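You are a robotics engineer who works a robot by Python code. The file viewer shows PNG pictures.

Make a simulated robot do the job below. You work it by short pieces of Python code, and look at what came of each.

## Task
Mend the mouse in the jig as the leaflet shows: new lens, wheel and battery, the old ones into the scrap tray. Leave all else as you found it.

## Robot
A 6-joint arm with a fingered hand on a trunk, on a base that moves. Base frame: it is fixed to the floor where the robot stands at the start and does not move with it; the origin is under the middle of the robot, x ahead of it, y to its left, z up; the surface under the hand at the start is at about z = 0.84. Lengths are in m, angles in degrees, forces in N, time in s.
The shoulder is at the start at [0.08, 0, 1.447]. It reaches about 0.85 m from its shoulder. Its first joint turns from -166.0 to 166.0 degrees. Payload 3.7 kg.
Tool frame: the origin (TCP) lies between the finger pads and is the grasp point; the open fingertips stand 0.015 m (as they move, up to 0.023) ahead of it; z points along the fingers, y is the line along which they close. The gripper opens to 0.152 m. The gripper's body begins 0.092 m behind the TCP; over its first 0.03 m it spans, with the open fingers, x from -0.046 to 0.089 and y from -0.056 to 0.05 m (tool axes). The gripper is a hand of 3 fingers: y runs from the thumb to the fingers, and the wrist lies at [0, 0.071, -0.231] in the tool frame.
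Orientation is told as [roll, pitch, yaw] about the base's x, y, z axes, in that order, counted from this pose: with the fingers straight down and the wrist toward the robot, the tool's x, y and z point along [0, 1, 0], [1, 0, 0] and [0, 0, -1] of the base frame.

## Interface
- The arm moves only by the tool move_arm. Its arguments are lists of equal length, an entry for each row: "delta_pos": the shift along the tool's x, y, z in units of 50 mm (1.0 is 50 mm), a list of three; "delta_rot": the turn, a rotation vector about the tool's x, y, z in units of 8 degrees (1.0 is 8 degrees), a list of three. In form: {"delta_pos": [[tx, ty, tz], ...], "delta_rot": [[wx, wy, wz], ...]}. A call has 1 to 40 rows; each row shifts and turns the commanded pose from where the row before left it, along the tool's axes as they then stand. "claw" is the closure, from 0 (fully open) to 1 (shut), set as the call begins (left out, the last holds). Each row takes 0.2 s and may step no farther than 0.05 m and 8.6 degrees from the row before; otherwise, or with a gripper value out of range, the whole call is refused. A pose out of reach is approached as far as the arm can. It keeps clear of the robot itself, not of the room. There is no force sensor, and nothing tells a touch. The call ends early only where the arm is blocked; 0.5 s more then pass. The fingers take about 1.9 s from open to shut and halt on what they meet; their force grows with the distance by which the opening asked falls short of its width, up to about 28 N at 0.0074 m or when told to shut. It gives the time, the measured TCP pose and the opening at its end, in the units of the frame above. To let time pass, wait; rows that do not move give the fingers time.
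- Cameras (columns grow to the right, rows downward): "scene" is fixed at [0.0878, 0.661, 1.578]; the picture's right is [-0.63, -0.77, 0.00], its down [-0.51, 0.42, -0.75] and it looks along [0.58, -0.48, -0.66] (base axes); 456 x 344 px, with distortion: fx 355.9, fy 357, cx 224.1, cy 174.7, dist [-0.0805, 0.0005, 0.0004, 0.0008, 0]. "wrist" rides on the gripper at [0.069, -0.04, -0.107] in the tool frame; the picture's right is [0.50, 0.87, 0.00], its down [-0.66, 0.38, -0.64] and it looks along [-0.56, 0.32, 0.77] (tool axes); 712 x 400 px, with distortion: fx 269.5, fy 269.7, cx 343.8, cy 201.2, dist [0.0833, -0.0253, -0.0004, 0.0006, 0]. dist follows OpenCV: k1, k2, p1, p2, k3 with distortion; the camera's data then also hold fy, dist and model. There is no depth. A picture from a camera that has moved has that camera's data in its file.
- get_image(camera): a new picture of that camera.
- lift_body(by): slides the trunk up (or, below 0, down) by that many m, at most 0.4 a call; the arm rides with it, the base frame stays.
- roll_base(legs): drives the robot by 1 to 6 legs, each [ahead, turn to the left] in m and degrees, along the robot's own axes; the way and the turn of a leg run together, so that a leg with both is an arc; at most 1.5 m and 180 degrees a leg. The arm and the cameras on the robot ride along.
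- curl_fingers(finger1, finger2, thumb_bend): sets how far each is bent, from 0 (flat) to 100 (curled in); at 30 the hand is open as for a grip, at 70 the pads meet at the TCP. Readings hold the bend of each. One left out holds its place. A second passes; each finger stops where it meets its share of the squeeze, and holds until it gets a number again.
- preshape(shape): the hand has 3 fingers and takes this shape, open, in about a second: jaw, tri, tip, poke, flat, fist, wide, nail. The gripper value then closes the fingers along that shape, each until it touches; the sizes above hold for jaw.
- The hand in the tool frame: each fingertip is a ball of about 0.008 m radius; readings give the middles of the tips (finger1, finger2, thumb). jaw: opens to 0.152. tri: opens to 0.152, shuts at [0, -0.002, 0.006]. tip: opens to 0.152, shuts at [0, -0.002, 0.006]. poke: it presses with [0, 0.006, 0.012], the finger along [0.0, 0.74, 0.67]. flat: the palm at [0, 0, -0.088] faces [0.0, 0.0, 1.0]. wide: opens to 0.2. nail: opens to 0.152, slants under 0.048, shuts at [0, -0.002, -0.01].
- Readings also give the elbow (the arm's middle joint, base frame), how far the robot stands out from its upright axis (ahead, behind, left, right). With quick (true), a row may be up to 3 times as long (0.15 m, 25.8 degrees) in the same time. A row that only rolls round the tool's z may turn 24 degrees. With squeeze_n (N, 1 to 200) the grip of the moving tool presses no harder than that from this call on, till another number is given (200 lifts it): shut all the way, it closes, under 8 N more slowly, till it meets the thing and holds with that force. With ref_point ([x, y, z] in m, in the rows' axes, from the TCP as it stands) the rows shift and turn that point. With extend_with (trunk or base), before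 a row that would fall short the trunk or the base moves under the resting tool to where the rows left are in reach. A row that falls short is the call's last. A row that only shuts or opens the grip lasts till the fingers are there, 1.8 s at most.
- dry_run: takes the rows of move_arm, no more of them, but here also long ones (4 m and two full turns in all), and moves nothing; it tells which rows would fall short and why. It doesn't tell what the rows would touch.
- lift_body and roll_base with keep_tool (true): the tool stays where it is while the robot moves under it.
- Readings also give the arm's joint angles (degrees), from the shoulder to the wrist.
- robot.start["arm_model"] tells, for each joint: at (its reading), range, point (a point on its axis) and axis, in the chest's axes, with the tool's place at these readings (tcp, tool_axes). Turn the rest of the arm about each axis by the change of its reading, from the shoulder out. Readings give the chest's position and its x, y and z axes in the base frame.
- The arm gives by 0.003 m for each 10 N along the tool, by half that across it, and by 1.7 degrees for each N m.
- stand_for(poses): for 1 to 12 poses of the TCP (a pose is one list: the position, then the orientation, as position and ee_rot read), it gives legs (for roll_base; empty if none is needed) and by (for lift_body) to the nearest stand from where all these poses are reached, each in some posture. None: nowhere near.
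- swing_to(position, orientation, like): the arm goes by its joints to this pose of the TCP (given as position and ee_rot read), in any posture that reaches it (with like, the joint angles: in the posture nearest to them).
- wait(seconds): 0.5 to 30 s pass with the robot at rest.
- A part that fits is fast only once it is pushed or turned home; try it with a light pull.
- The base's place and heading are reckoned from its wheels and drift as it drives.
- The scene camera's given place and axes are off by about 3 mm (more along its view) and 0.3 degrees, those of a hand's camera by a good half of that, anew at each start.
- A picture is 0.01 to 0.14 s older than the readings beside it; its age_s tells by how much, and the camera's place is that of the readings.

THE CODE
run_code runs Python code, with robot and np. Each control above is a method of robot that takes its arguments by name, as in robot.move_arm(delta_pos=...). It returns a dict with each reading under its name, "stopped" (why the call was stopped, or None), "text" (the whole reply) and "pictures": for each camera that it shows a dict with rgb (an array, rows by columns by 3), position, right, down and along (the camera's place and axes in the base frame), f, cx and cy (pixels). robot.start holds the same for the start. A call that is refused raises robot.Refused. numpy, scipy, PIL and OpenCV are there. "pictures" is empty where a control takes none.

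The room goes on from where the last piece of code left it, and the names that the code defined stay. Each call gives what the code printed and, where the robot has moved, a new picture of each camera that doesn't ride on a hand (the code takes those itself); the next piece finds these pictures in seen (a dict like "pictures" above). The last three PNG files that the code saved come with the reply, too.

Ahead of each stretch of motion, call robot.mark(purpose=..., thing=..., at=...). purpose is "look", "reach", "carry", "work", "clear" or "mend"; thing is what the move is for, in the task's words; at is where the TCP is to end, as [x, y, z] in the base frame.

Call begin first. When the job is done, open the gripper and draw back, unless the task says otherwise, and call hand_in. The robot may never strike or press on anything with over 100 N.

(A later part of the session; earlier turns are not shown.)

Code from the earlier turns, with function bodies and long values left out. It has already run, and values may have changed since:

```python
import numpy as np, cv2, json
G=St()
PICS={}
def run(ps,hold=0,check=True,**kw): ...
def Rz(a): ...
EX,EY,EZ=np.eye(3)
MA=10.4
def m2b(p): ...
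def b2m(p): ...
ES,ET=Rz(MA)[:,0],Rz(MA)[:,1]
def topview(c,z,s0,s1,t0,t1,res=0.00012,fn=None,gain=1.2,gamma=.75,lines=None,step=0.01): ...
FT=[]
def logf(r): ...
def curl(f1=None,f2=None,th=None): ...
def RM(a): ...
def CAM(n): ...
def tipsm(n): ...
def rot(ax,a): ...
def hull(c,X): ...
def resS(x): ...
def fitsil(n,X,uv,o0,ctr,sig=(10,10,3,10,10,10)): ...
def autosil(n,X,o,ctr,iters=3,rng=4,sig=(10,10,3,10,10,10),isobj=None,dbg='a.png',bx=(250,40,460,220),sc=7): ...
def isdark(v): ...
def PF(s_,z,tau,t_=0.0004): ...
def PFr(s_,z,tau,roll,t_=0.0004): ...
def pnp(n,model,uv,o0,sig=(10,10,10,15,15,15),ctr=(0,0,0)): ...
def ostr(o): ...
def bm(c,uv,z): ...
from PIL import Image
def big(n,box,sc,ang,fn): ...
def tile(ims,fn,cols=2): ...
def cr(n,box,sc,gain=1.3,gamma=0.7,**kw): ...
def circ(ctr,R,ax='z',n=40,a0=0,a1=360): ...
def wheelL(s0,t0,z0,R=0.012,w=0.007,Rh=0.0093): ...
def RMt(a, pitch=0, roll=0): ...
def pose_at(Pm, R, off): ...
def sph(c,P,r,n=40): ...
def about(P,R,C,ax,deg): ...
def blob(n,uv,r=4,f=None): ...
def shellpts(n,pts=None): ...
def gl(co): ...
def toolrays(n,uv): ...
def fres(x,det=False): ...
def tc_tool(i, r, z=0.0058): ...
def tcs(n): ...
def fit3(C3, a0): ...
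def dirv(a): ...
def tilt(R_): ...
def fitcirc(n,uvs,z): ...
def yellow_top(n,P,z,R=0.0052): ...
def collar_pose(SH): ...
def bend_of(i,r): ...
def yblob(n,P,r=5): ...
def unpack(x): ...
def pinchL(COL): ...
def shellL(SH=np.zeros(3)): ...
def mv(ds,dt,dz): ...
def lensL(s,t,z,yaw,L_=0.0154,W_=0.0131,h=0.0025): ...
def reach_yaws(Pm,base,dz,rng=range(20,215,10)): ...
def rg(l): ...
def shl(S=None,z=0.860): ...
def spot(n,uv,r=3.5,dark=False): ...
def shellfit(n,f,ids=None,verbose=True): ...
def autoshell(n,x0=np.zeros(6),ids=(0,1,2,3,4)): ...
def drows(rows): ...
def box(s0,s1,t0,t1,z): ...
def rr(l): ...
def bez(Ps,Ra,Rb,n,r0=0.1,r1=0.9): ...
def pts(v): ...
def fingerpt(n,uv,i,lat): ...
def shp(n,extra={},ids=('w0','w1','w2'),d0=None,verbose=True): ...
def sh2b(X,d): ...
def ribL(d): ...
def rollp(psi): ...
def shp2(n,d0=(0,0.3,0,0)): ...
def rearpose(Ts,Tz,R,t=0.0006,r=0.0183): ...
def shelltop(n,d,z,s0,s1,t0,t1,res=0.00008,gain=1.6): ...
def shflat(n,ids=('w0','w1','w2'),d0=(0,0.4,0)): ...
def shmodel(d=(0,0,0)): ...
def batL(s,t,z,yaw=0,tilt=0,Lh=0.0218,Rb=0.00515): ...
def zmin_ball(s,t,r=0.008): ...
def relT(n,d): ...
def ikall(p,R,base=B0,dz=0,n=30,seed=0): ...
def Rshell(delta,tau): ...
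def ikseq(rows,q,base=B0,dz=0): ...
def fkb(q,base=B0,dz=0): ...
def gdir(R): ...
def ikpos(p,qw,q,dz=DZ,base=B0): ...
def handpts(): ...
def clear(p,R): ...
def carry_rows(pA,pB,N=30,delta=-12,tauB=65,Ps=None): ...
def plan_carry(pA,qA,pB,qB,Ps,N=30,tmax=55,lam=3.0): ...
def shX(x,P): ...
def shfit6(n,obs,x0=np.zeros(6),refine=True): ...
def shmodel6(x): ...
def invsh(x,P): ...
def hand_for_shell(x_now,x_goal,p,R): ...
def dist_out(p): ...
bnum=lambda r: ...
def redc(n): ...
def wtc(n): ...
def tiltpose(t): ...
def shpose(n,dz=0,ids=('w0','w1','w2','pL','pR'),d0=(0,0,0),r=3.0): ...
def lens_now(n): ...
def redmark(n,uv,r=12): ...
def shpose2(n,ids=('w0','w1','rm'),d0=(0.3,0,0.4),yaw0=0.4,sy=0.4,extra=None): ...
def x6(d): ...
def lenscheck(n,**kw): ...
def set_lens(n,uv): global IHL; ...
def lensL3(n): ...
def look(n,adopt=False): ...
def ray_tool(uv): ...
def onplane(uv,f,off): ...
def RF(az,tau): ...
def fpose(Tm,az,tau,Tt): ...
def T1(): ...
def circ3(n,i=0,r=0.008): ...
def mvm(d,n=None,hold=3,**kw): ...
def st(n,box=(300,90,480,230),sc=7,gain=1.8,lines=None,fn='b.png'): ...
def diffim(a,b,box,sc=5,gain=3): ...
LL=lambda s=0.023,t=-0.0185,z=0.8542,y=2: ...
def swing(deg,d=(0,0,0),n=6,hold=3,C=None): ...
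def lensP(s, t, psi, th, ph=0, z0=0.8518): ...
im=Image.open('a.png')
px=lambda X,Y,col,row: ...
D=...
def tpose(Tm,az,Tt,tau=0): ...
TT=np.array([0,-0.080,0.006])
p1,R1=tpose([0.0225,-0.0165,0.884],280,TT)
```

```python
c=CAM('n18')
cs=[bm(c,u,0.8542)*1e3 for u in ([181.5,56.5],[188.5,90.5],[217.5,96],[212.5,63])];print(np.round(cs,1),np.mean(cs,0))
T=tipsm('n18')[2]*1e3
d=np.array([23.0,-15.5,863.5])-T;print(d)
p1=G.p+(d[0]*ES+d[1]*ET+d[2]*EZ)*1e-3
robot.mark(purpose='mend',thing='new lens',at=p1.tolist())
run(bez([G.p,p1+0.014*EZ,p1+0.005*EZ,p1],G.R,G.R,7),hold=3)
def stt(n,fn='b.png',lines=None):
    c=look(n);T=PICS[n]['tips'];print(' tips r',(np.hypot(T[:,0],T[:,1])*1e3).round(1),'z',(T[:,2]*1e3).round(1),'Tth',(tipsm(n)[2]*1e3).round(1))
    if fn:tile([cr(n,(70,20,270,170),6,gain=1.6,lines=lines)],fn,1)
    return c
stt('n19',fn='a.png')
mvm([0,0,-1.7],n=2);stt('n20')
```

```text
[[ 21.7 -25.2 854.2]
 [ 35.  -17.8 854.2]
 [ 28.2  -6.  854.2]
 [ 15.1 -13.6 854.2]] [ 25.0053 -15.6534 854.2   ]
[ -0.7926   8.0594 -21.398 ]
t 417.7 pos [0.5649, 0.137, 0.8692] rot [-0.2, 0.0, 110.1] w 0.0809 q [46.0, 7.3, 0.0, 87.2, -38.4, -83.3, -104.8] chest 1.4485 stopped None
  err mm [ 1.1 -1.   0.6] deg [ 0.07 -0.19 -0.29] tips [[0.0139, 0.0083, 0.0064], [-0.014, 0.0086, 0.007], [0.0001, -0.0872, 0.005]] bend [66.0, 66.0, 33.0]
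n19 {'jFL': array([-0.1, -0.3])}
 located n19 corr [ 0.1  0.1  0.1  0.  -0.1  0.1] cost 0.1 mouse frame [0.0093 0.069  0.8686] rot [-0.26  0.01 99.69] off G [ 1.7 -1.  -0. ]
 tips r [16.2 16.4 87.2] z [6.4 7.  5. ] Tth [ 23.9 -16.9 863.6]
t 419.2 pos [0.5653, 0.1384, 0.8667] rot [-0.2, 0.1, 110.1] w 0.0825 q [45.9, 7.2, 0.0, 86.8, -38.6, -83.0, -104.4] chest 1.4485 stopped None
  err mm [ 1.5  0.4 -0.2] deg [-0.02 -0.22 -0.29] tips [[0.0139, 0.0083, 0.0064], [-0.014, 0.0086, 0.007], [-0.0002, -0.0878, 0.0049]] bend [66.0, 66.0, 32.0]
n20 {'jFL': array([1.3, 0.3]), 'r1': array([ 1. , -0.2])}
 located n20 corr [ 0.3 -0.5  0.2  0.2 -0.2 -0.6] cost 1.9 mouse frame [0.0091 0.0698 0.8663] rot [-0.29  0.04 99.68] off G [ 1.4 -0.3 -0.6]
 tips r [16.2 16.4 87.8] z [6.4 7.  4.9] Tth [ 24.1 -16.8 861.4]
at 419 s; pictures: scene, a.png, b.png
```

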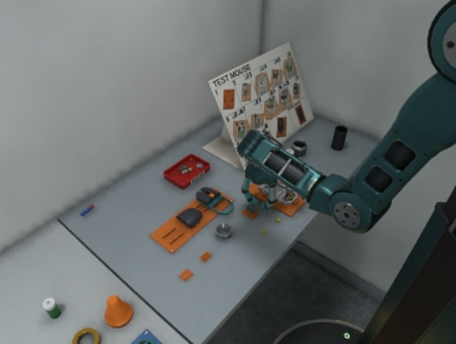

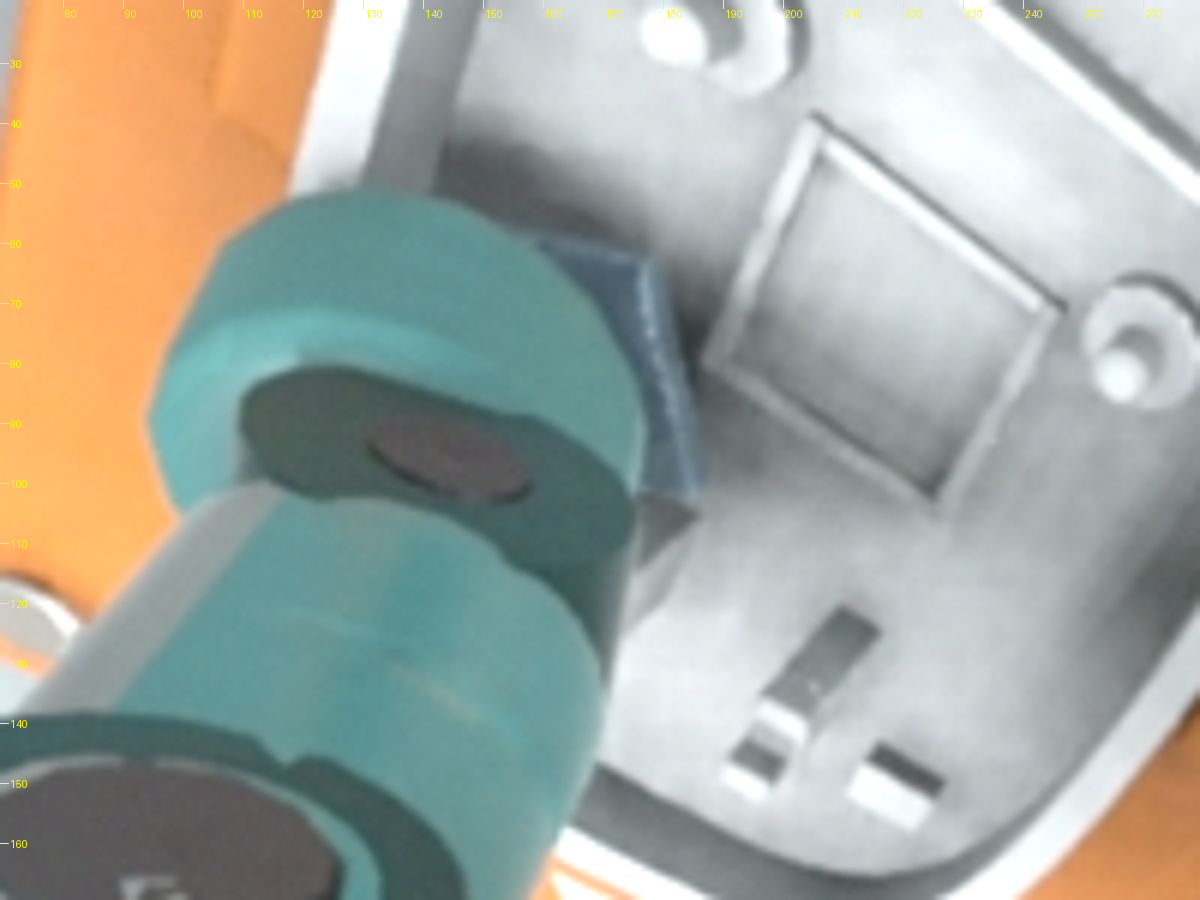

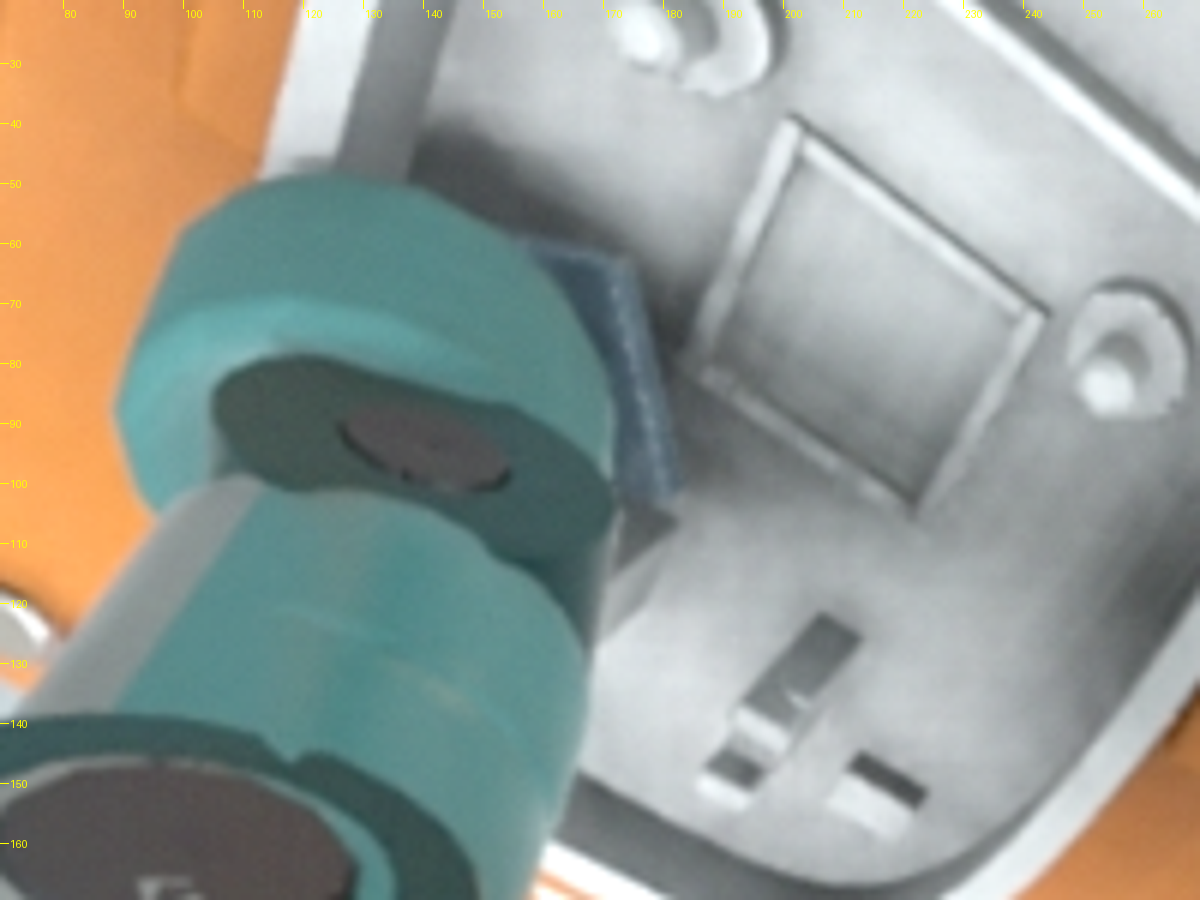

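```python
C=m2b([0.0248,-0.0160,0.854])
swing(-15,(-4.0,-0.8,0),n=7,C=C)
stt('n21')
tile([np.array(topview(CAM(n),0.8542,-0.008,0.046,-0.032,0.016,res=0.00007,gain=1.5,step=0.005)) for n in ('n20','n21')],'a.png',2)
```

```text
t 421.7 pos [0.5828, 0.1431, 0.8654] rot [-0.1, 0.1, 95.4] w 0.0829 q [44.8, 13.7, 0.0, 78.0, -40.2, -91.2, -90.8] chest 1.4485 stopped None
  err mm [ 0.5  1.1 -1.5] deg [-0.09 -0.11  0.01] tips [[0.0139, 0.0083, 0.0064], [-0.014, 0.0086, 0.007], [-0.0002, -0.0878, 0.0049]] bend [66.0, 66.0, 31.0]
n21 {'jFL': array([ 0.6, -0.9])}
 located n21 corr [ 0.4 -0.1  0.4 -0.1 -0.2  0. ] cost 1.1 mouse frame [0.0277 0.0711 0.8662] rot [-0.19  0.09 84.99] off G [ 0.9  0.3 -0.7]
 tips r [16.2 16.4 87.8] z [6.4 7.  4.9] Tth [ 20.3 -16.4 861.4]
at 422 s; pictures: scene, b.png, a.png
```

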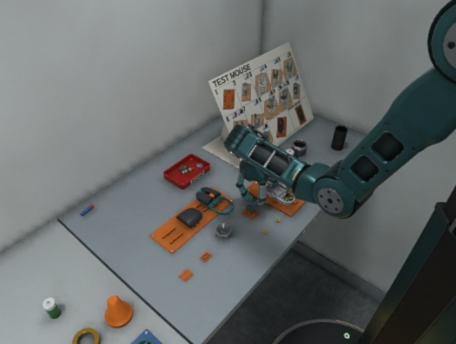

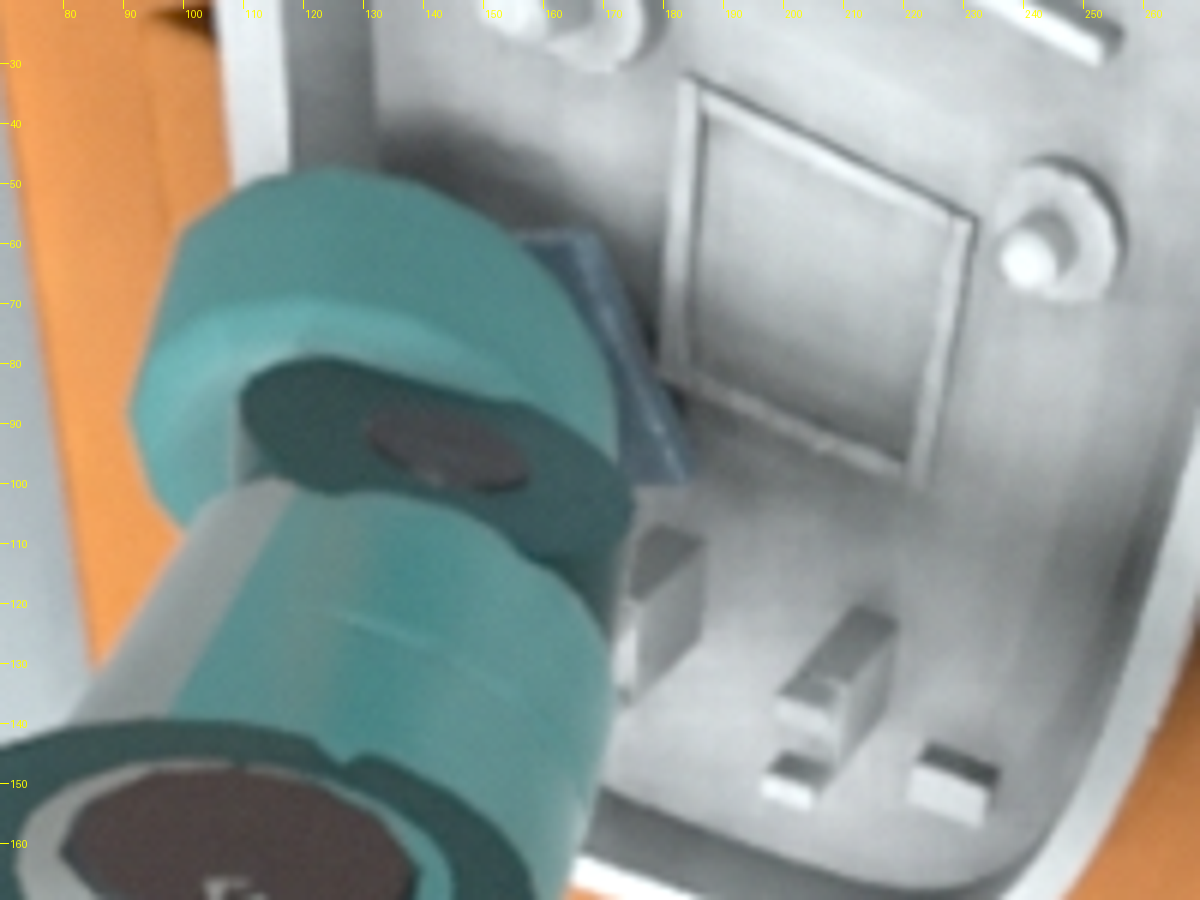

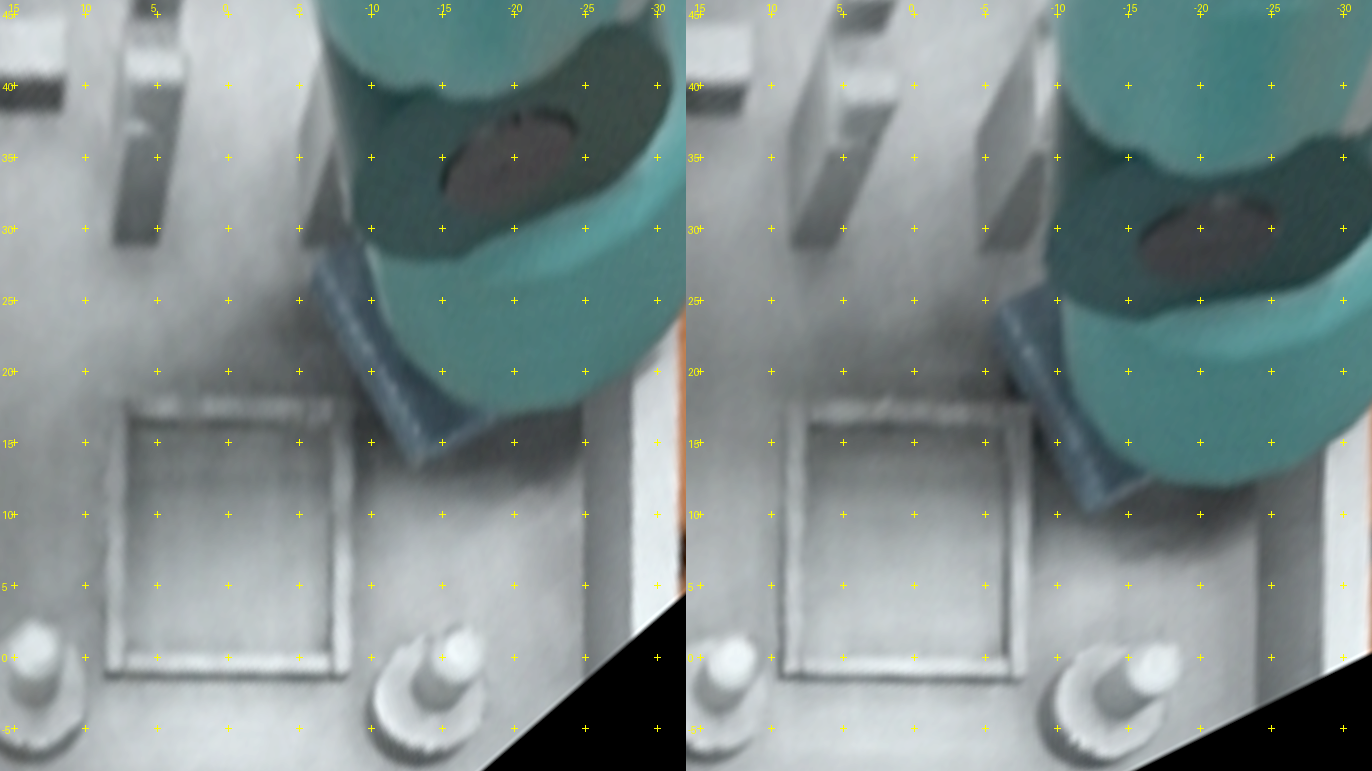

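```python
C=m2b([0.0203,-0.0164,0.854])
swing(-12,(-4.0,1.6,0),n=7,C=C)
stt('n22')
tile([np.array(topview(CAM(n),0.8542,-0.008,0.046,-0.032,0.016,res=0.00007,gain=1.5,step=0.005)) for n in ('n21','n22')],'a.png',2)
```

```text
t 424.2 pos [0.5984, 0.1433, 0.8663] rot [-0.2, -0.1, 83.2] w 0.0838 q [45.3, 19.3, 0.0, 69.7, -39.3, -96.6, -80.0] chest 1.4485 stopped None
  err mm [ 2.   0.3 -0.6] deg [ 0.08 -0.21 -0.19] tips [[0.0139, 0.0083, 0.0064], [-0.014, 0.0086, 0.007], [-0.0007, -0.0885, 0.0039]] bend [66.0, 66.0, 32.0]
n22 {'jFL': array([-0.1,  0.5]), 'r1': array([-0.3,  0.3])}
 located n22 corr [-0.3  0.  -0.1  0.1  0.1  0. ] cost 0.4 mouse frame [0.0418 0.0689 0.8658] rot [-0.25 -0.11 72.82] off G [ 1.1 -0.2 -1.1]
 tips r [16.2 16.4 88.5] z [6.4 7.  3.9] Tth [ 16.4 -15.8 861.8]
at 424 s; pictures: scene, b.png, a.png
```

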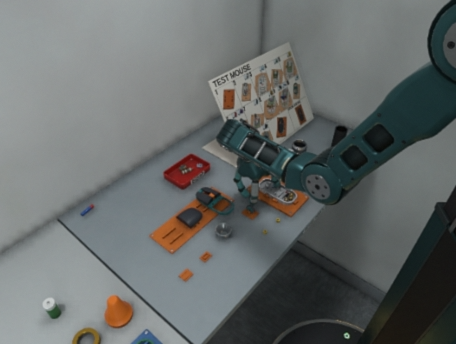

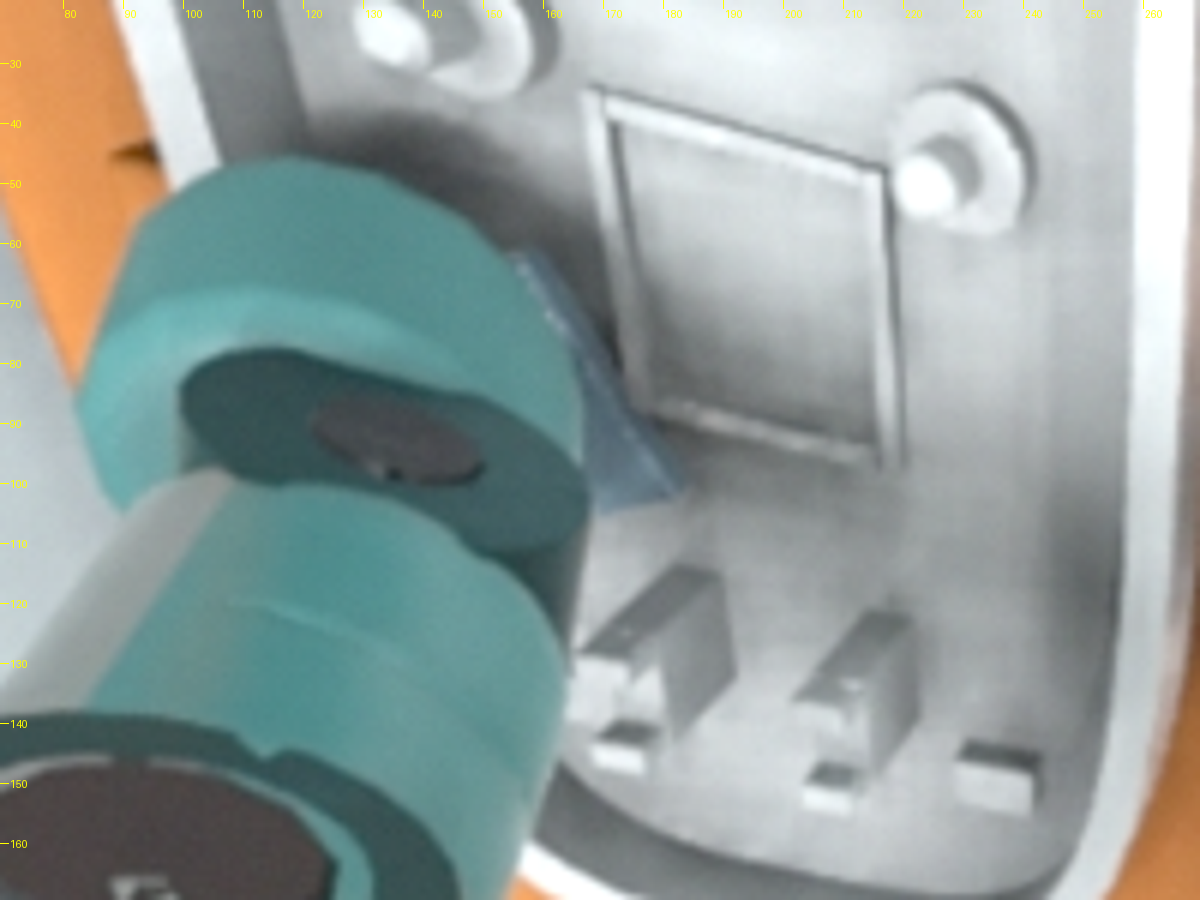

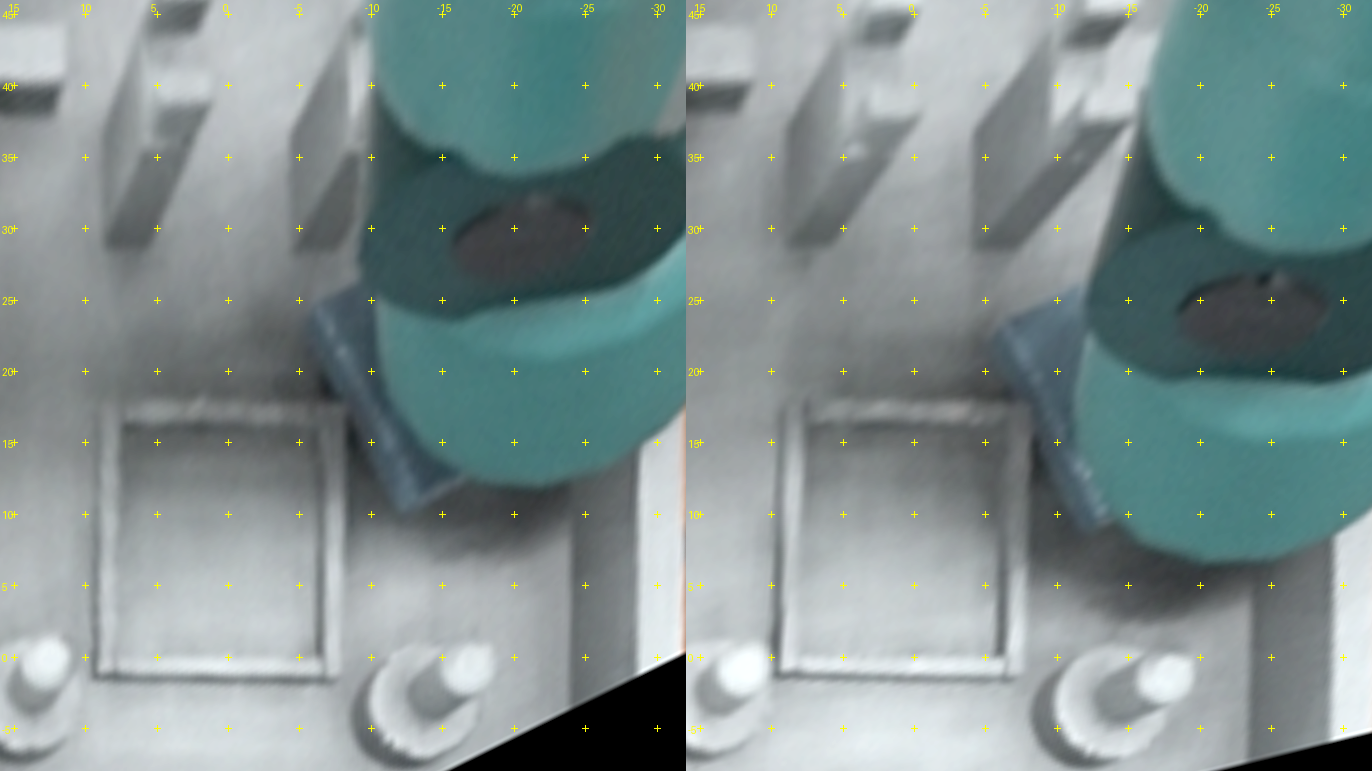

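```python
run([(G.p+(a*ES+b*ET)*1e-3,G.R) for a,b in ((0.8,-0.6),(1.6,-1.2),(2.4,-1.8),(3.0,-2.4),(3.4,-2.8))],hold=3)
stt('n23')
tile([np.array(topview(CAM(n),0.8542,-0.008,0.046,-0.032,0.016,res=0.00007,gain=1.5,step=0.005)) for n in ('n22','n23')],'a.png',2)
```

```text
t 426.4 pos [0.6007, 0.1405, 0.8666] rot [-0.3, 0.0, 83.2] w 0.0803 q [45.7, 19.9, 0.0, 68.8, -39.3, -96.2, -80.1] chest 1.4485 stopped None
  err mm [ 0.4 -0.3 -0.3] deg [-0.04 -0.3  -0.19] tips [[0.0139, 0.0083, 0.0064], [-0.014, 0.0086, 0.007], [-0.0006, -0.0856, 0.0062]] bend [66.0, 66.0, 31.0]
n23 {'r1': array([ 1. , -0.1])}
 located n23 corr [ 0.3 -0.4 -0.  -0.1 -0.1 -0.3] cost 1.0 mouse frame [0.0446 0.0652 0.867 ] rot [-0.29  0.02 72.75] off G [ 0.7 -1.3  0.1]
 tips r [16.2 16.4 85.6] z [6.4 7.  6.2] Tth [ 19.8 -16.8 860.8]
at 427 s; pictures: scene, b.png, a.png
```

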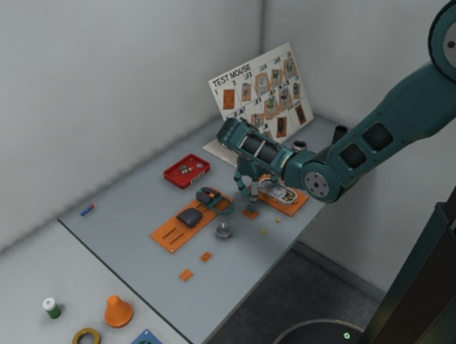

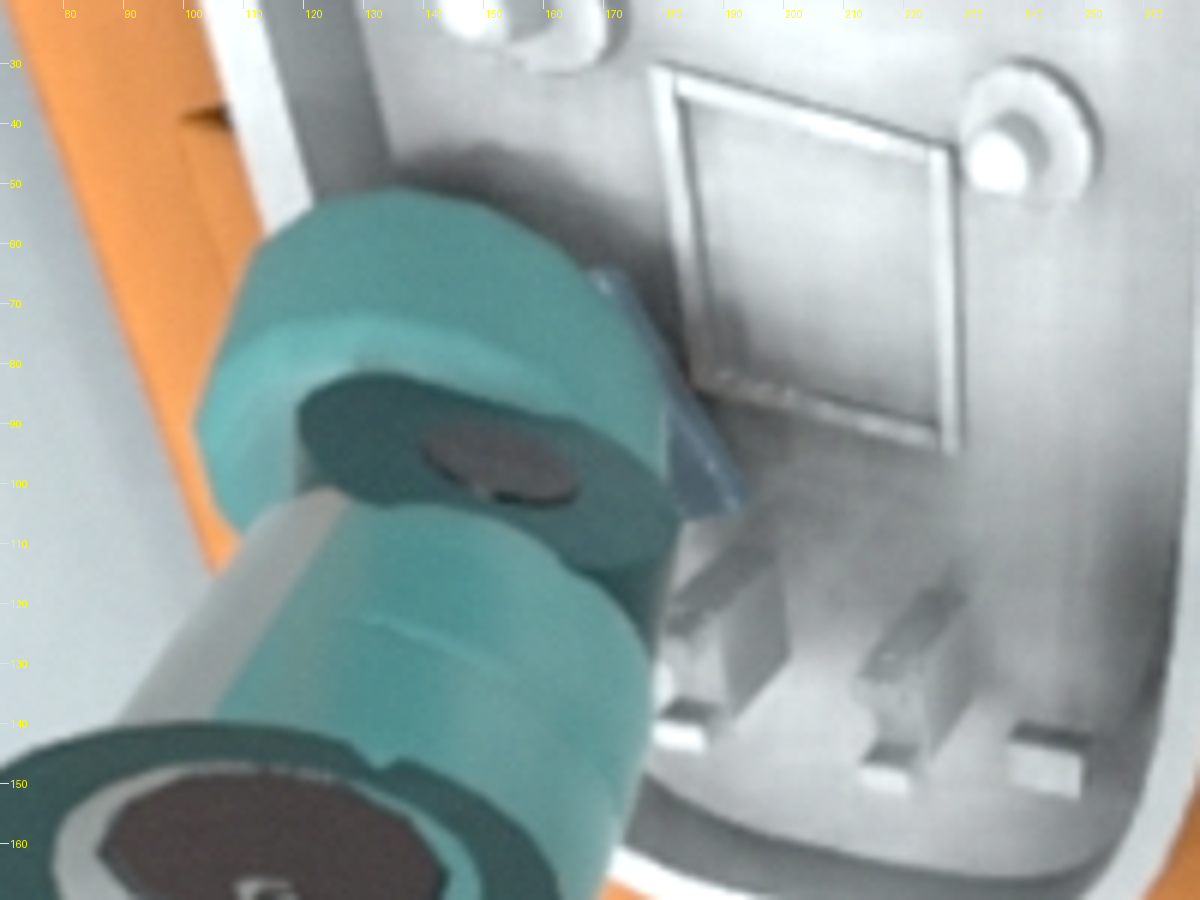

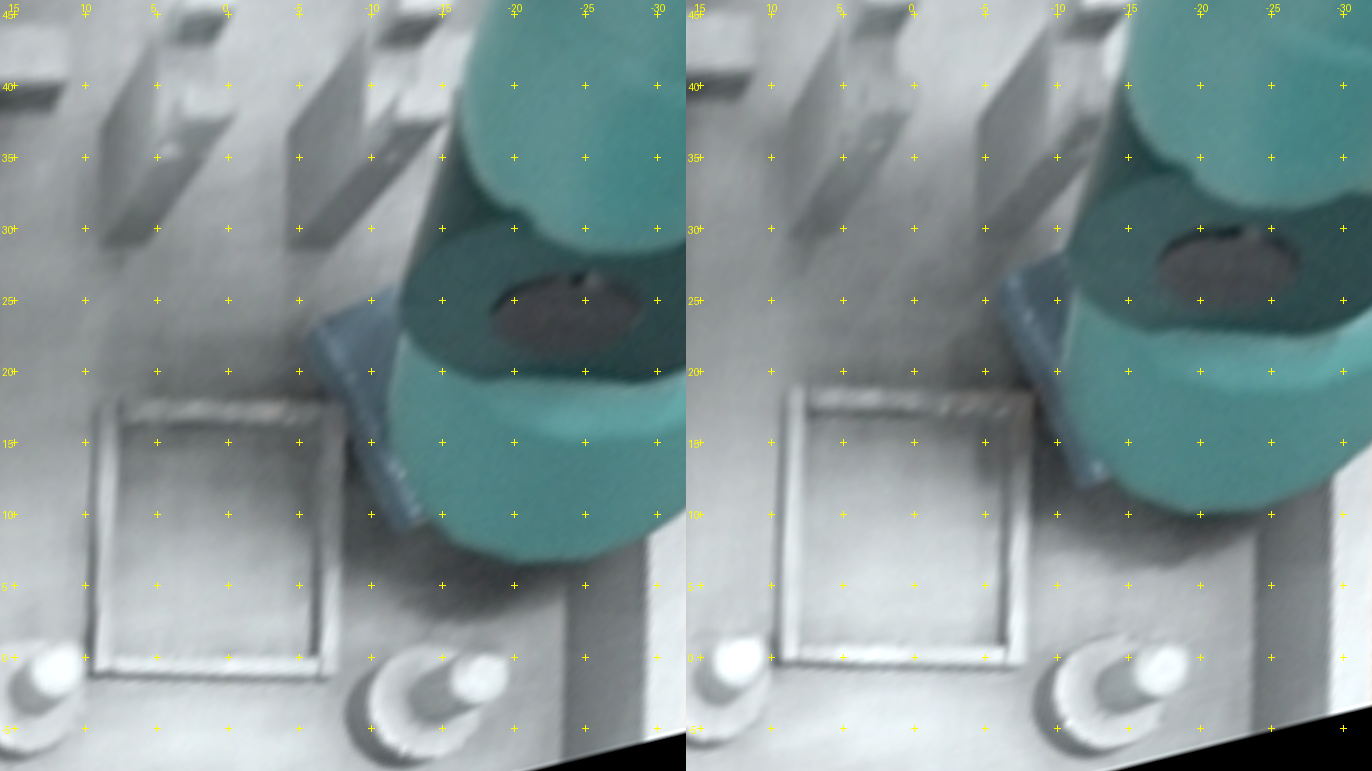

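```python
P=lambda a,b,c_:G.p+(a*ES+b*ET+c_*EZ)*1e-3
run([(q,G.R) for q in (P(-0.5,0.5,2.5),P(-2,2,4.5),P(-4.5,3.8,4.5),P(-5.8,4.6,3),P(-5.8,4.6,1.5),P(-5.8,4.6,0.4))],hold=3)
stt('n24')
tile([np.array(topview(CAM(n),0.8542,-0.008,0.046,-0.032,0.016,res=0.00007,gain=1.5,step=0.005)) for n in ('n23','n24')],'a.png',2)
```

```text
t 428.5 pos [0.5945, 0.1441, 0.8682] rot [-0.2, -0.2, 83.1] w 0.0815 q [45.2, 18.6, 0.0, 70.9, -39.2, -97.1, -80.3] chest 1.4485 stopped None
  err mm [ 0.8 -0.2  0.9] deg [ 0.18 -0.22 -0.29] tips [[0.0139, 0.0083, 0.0064], [-0.014, 0.0086, 0.007], [0.0, -0.0868, 0.0057]] bend [66.0, 66.0, 32.0]
n24 {'jFL': array([0.4, 1.2]), 'r1': array([0.8, 1.1])}
 located n24 corr [-0.2 -0.4 -0.7 -0.2  0.2 -0.3] cost 2.3 mouse frame [0.0388 0.07   0.8673] rot [-0.22 -0.23 72.76] off G [ 0.6 -1.1 -0. ]
 tips r [16.2 16.4 86.8] z [6.4 7.  5.7] Tth [ 13.1 -12.9 861.2]
at 429 s; pictures: scene, b.png, a.png
```

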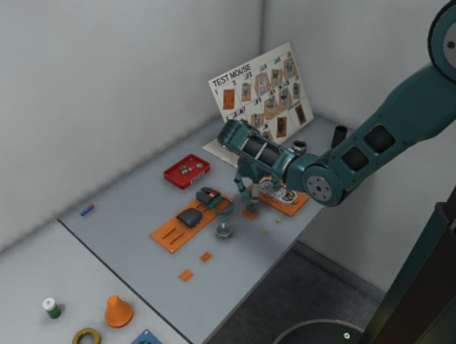

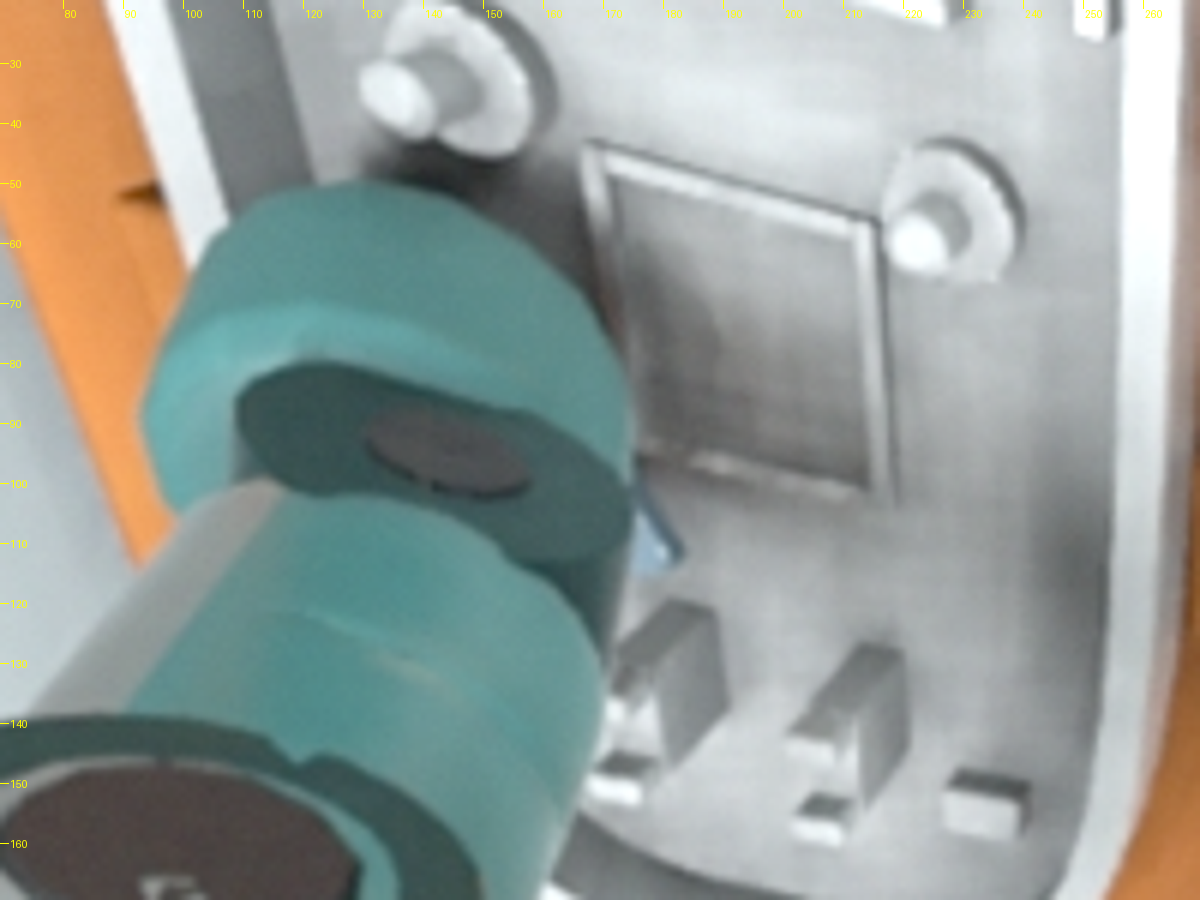

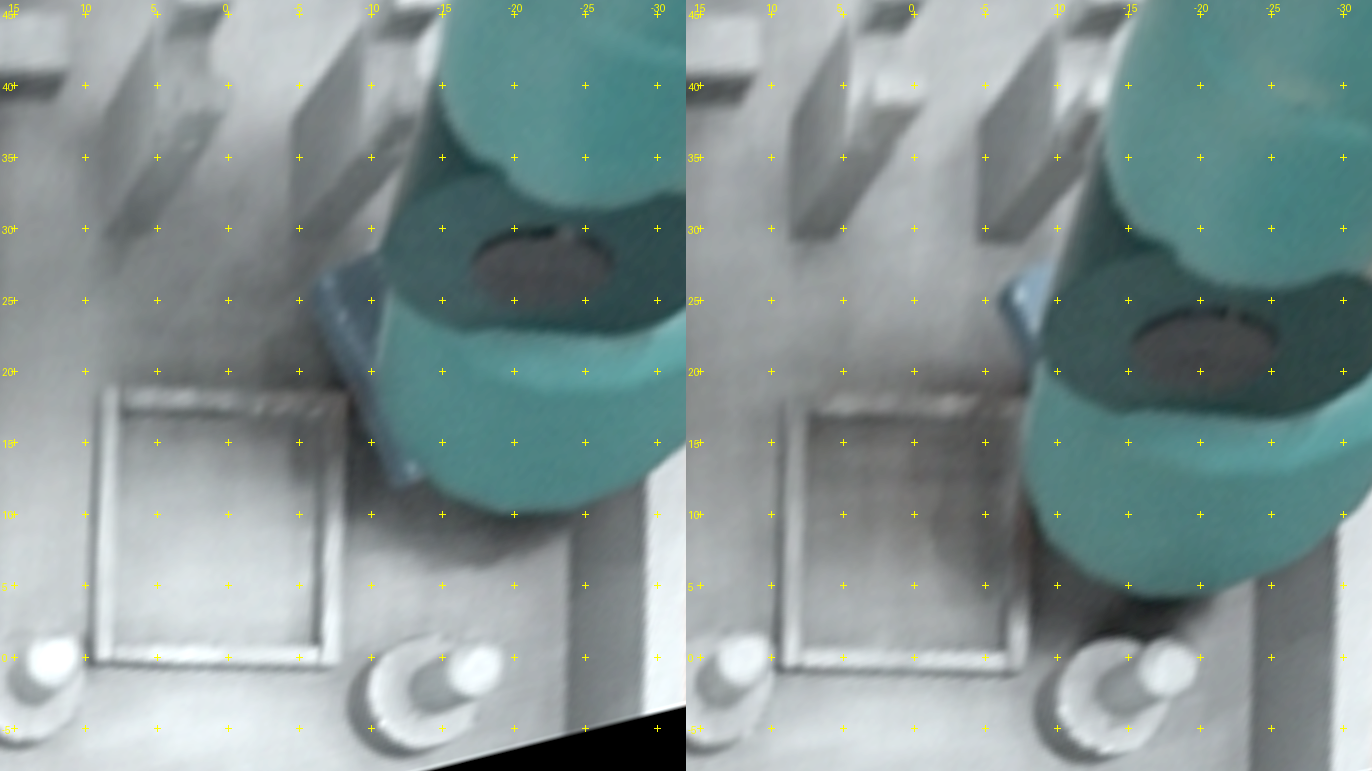

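```python
run([(q,G.R) for q in (P(0,0.3,-0.7),P(0,1.5,-0.7),P(-0.2,2.8,-0.7),P(-0.4,4.0,-0.7),P(-0.6,5.2,-0.7))],hold=3)
stt('n25')
tile([np.array(topview(CAM(n),0.8542,-0.008,0.046,-0.032,0.016,res=0.00007,gain=1.5,step=0.005)) for n in ('n24','n25')],'a.png',2)
```

```text
t 430.2 pos [0.5933, 0.1489, 0.8678] rot [-0.2, -0.2, 83.1] w 0.0802 q [44.4, 18.4, 0.0, 71.0, -39.1, -97.5, -79.7] chest 1.4485 stopped None
  err mm [ 1.1 -0.4  1.2] deg [ 0.18 -0.22 -0.29] tips [[0.0139, 0.0083, 0.0064], [-0.014, 0.0086, 0.007], [-0.0003, -0.0855, 0.0055]] bend [66.0, 66.0, 33.0]
n25 {'jFL': array([0.6, 0.7]), 'r1': array([0.6, 0.7])}
 located n25 corr [-0.1 -0.4 -0.3 -0.2  0.1 -0.1] cost 1.0 mouse frame [0.0382 0.0757 0.8665] rot [-0.22 -0.2  72.74] off G [ 0.6 -0.6 -0.1]
 tips r [16.2 16.4 85.5] z [6.4 7.  5.5] Tth [ 13.2  -6.1 860.8]
at 430 s; pictures: scene, b.png, a.png
```

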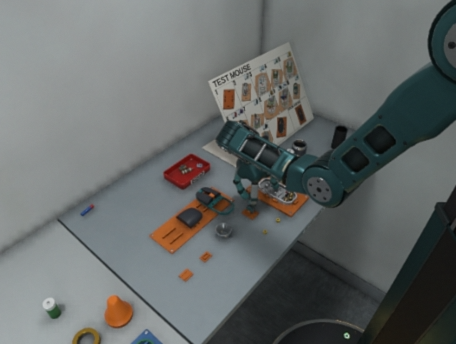

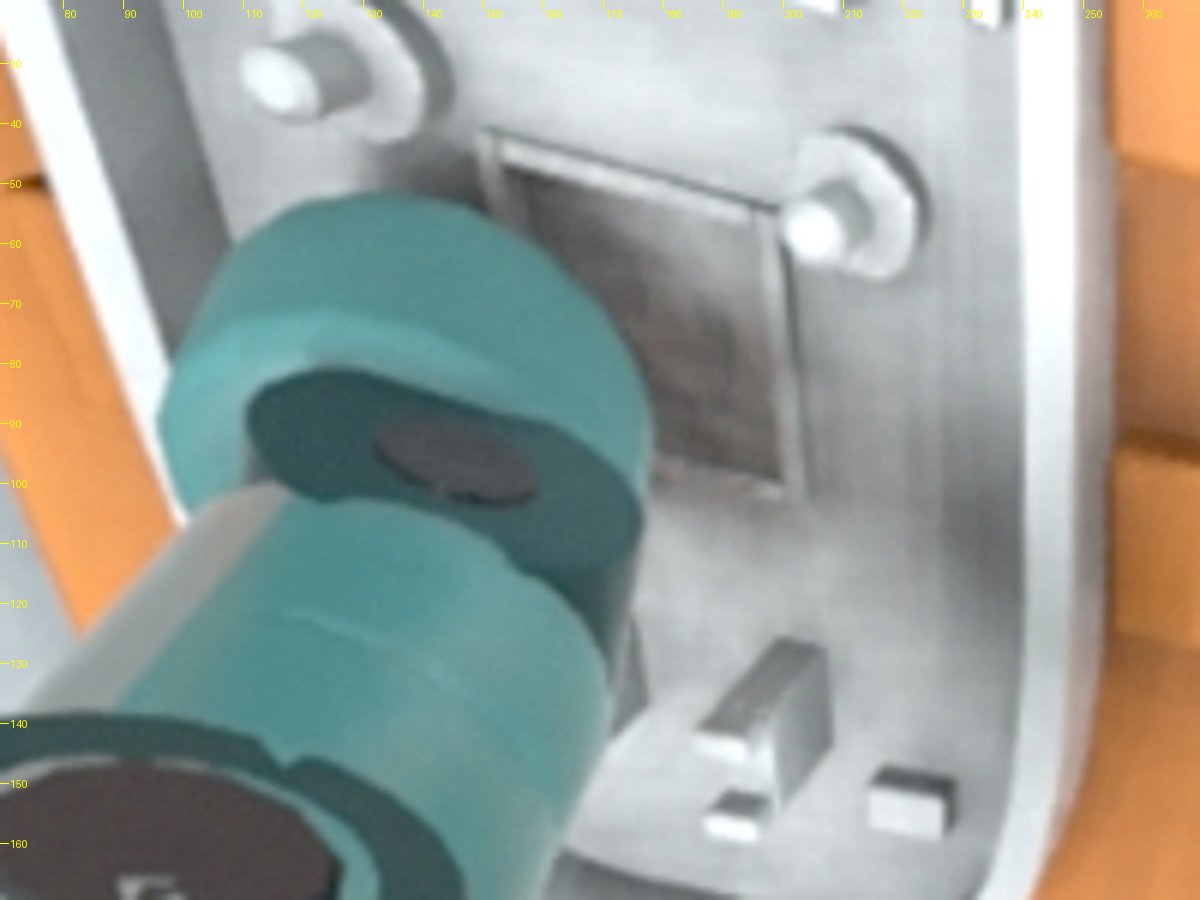

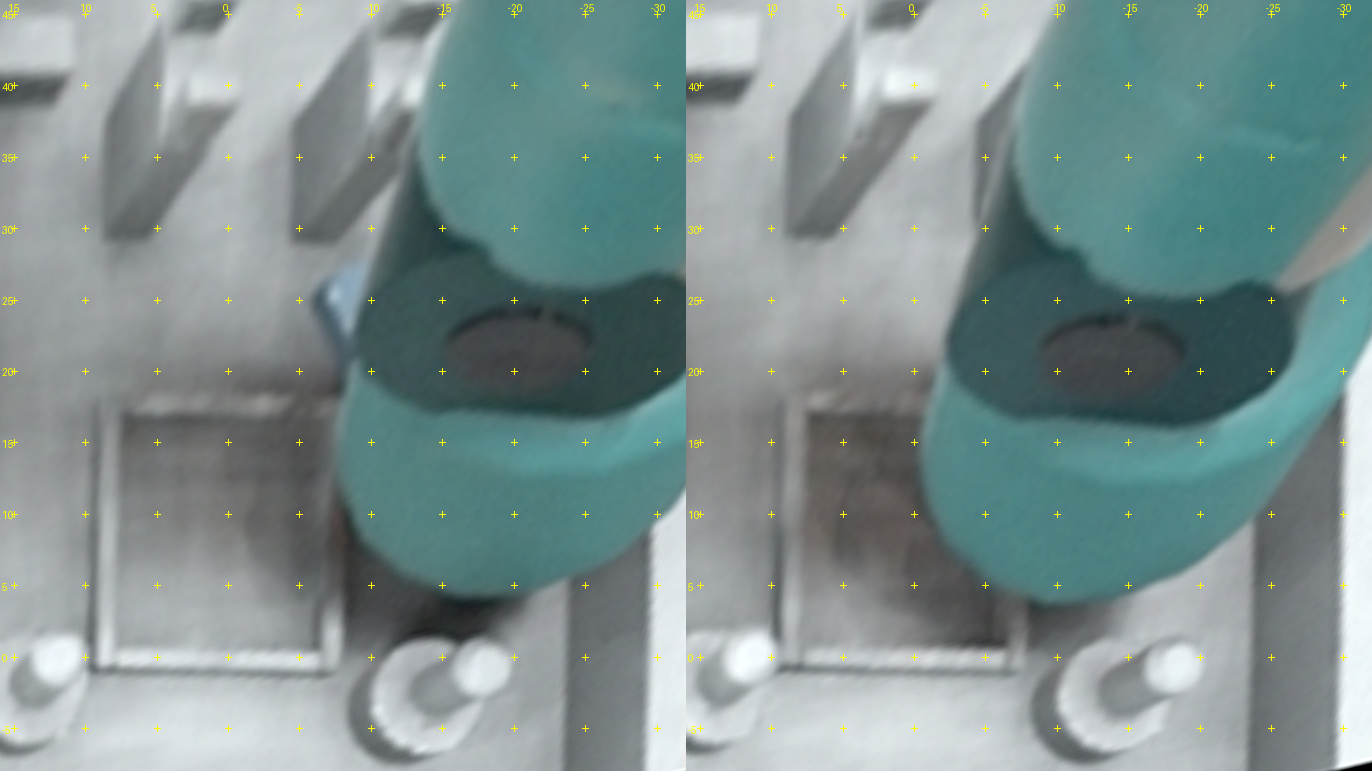

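```python
run([(q,G.R) for q in (P(0,0,3),P(0.5,-2,7),P(2,-7,10),P(3,-11,11))],hold=3)
stt('n26')
tile([np.array(topview(CAM(n),0.8542,-0.008,0.046,-0.032,0.016,res=0.00006,gain=1.5,step=0.005)) for n in ('n26',)],'a.png',1)
```

```text
t 431.7 pos [0.598, 0.1399, 0.8785] rot [-0.2, -0.2, 83.1] w 0.0802 q [45.8, 18.9, 0.0, 72.7, -39.4, -98.3, -82.1] chest 1.4485 stopped None
  err mm [0.9 0.9 0.9] deg [ 0.18 -0.22 -0.29] tips [[0.0139, 0.0083, 0.0064], [-0.014, 0.0086, 0.007], [-0.0003, -0.0855, 0.0055]] bend [66.0, 66.0, 33.0]
n26 {'jFL': array([0.3, 1.5]), 'r1': array([0.5, 1.5])}
 located n26 corr [-0.4 -0.4 -0.8 -0.3  0.3 -0.1] cost 2.8 mouse frame [0.0406 0.0654 0.8776] rot [-0.27 -0.19 72.78] off G [-0.2  0.1  0. ]
 tips r [16.2 16.4 85.5] z [6.4 7.  5.5] Tth [ 15.6 -16.3 871.9]
at 432 s; pictures: scene, b.png, a.png
```

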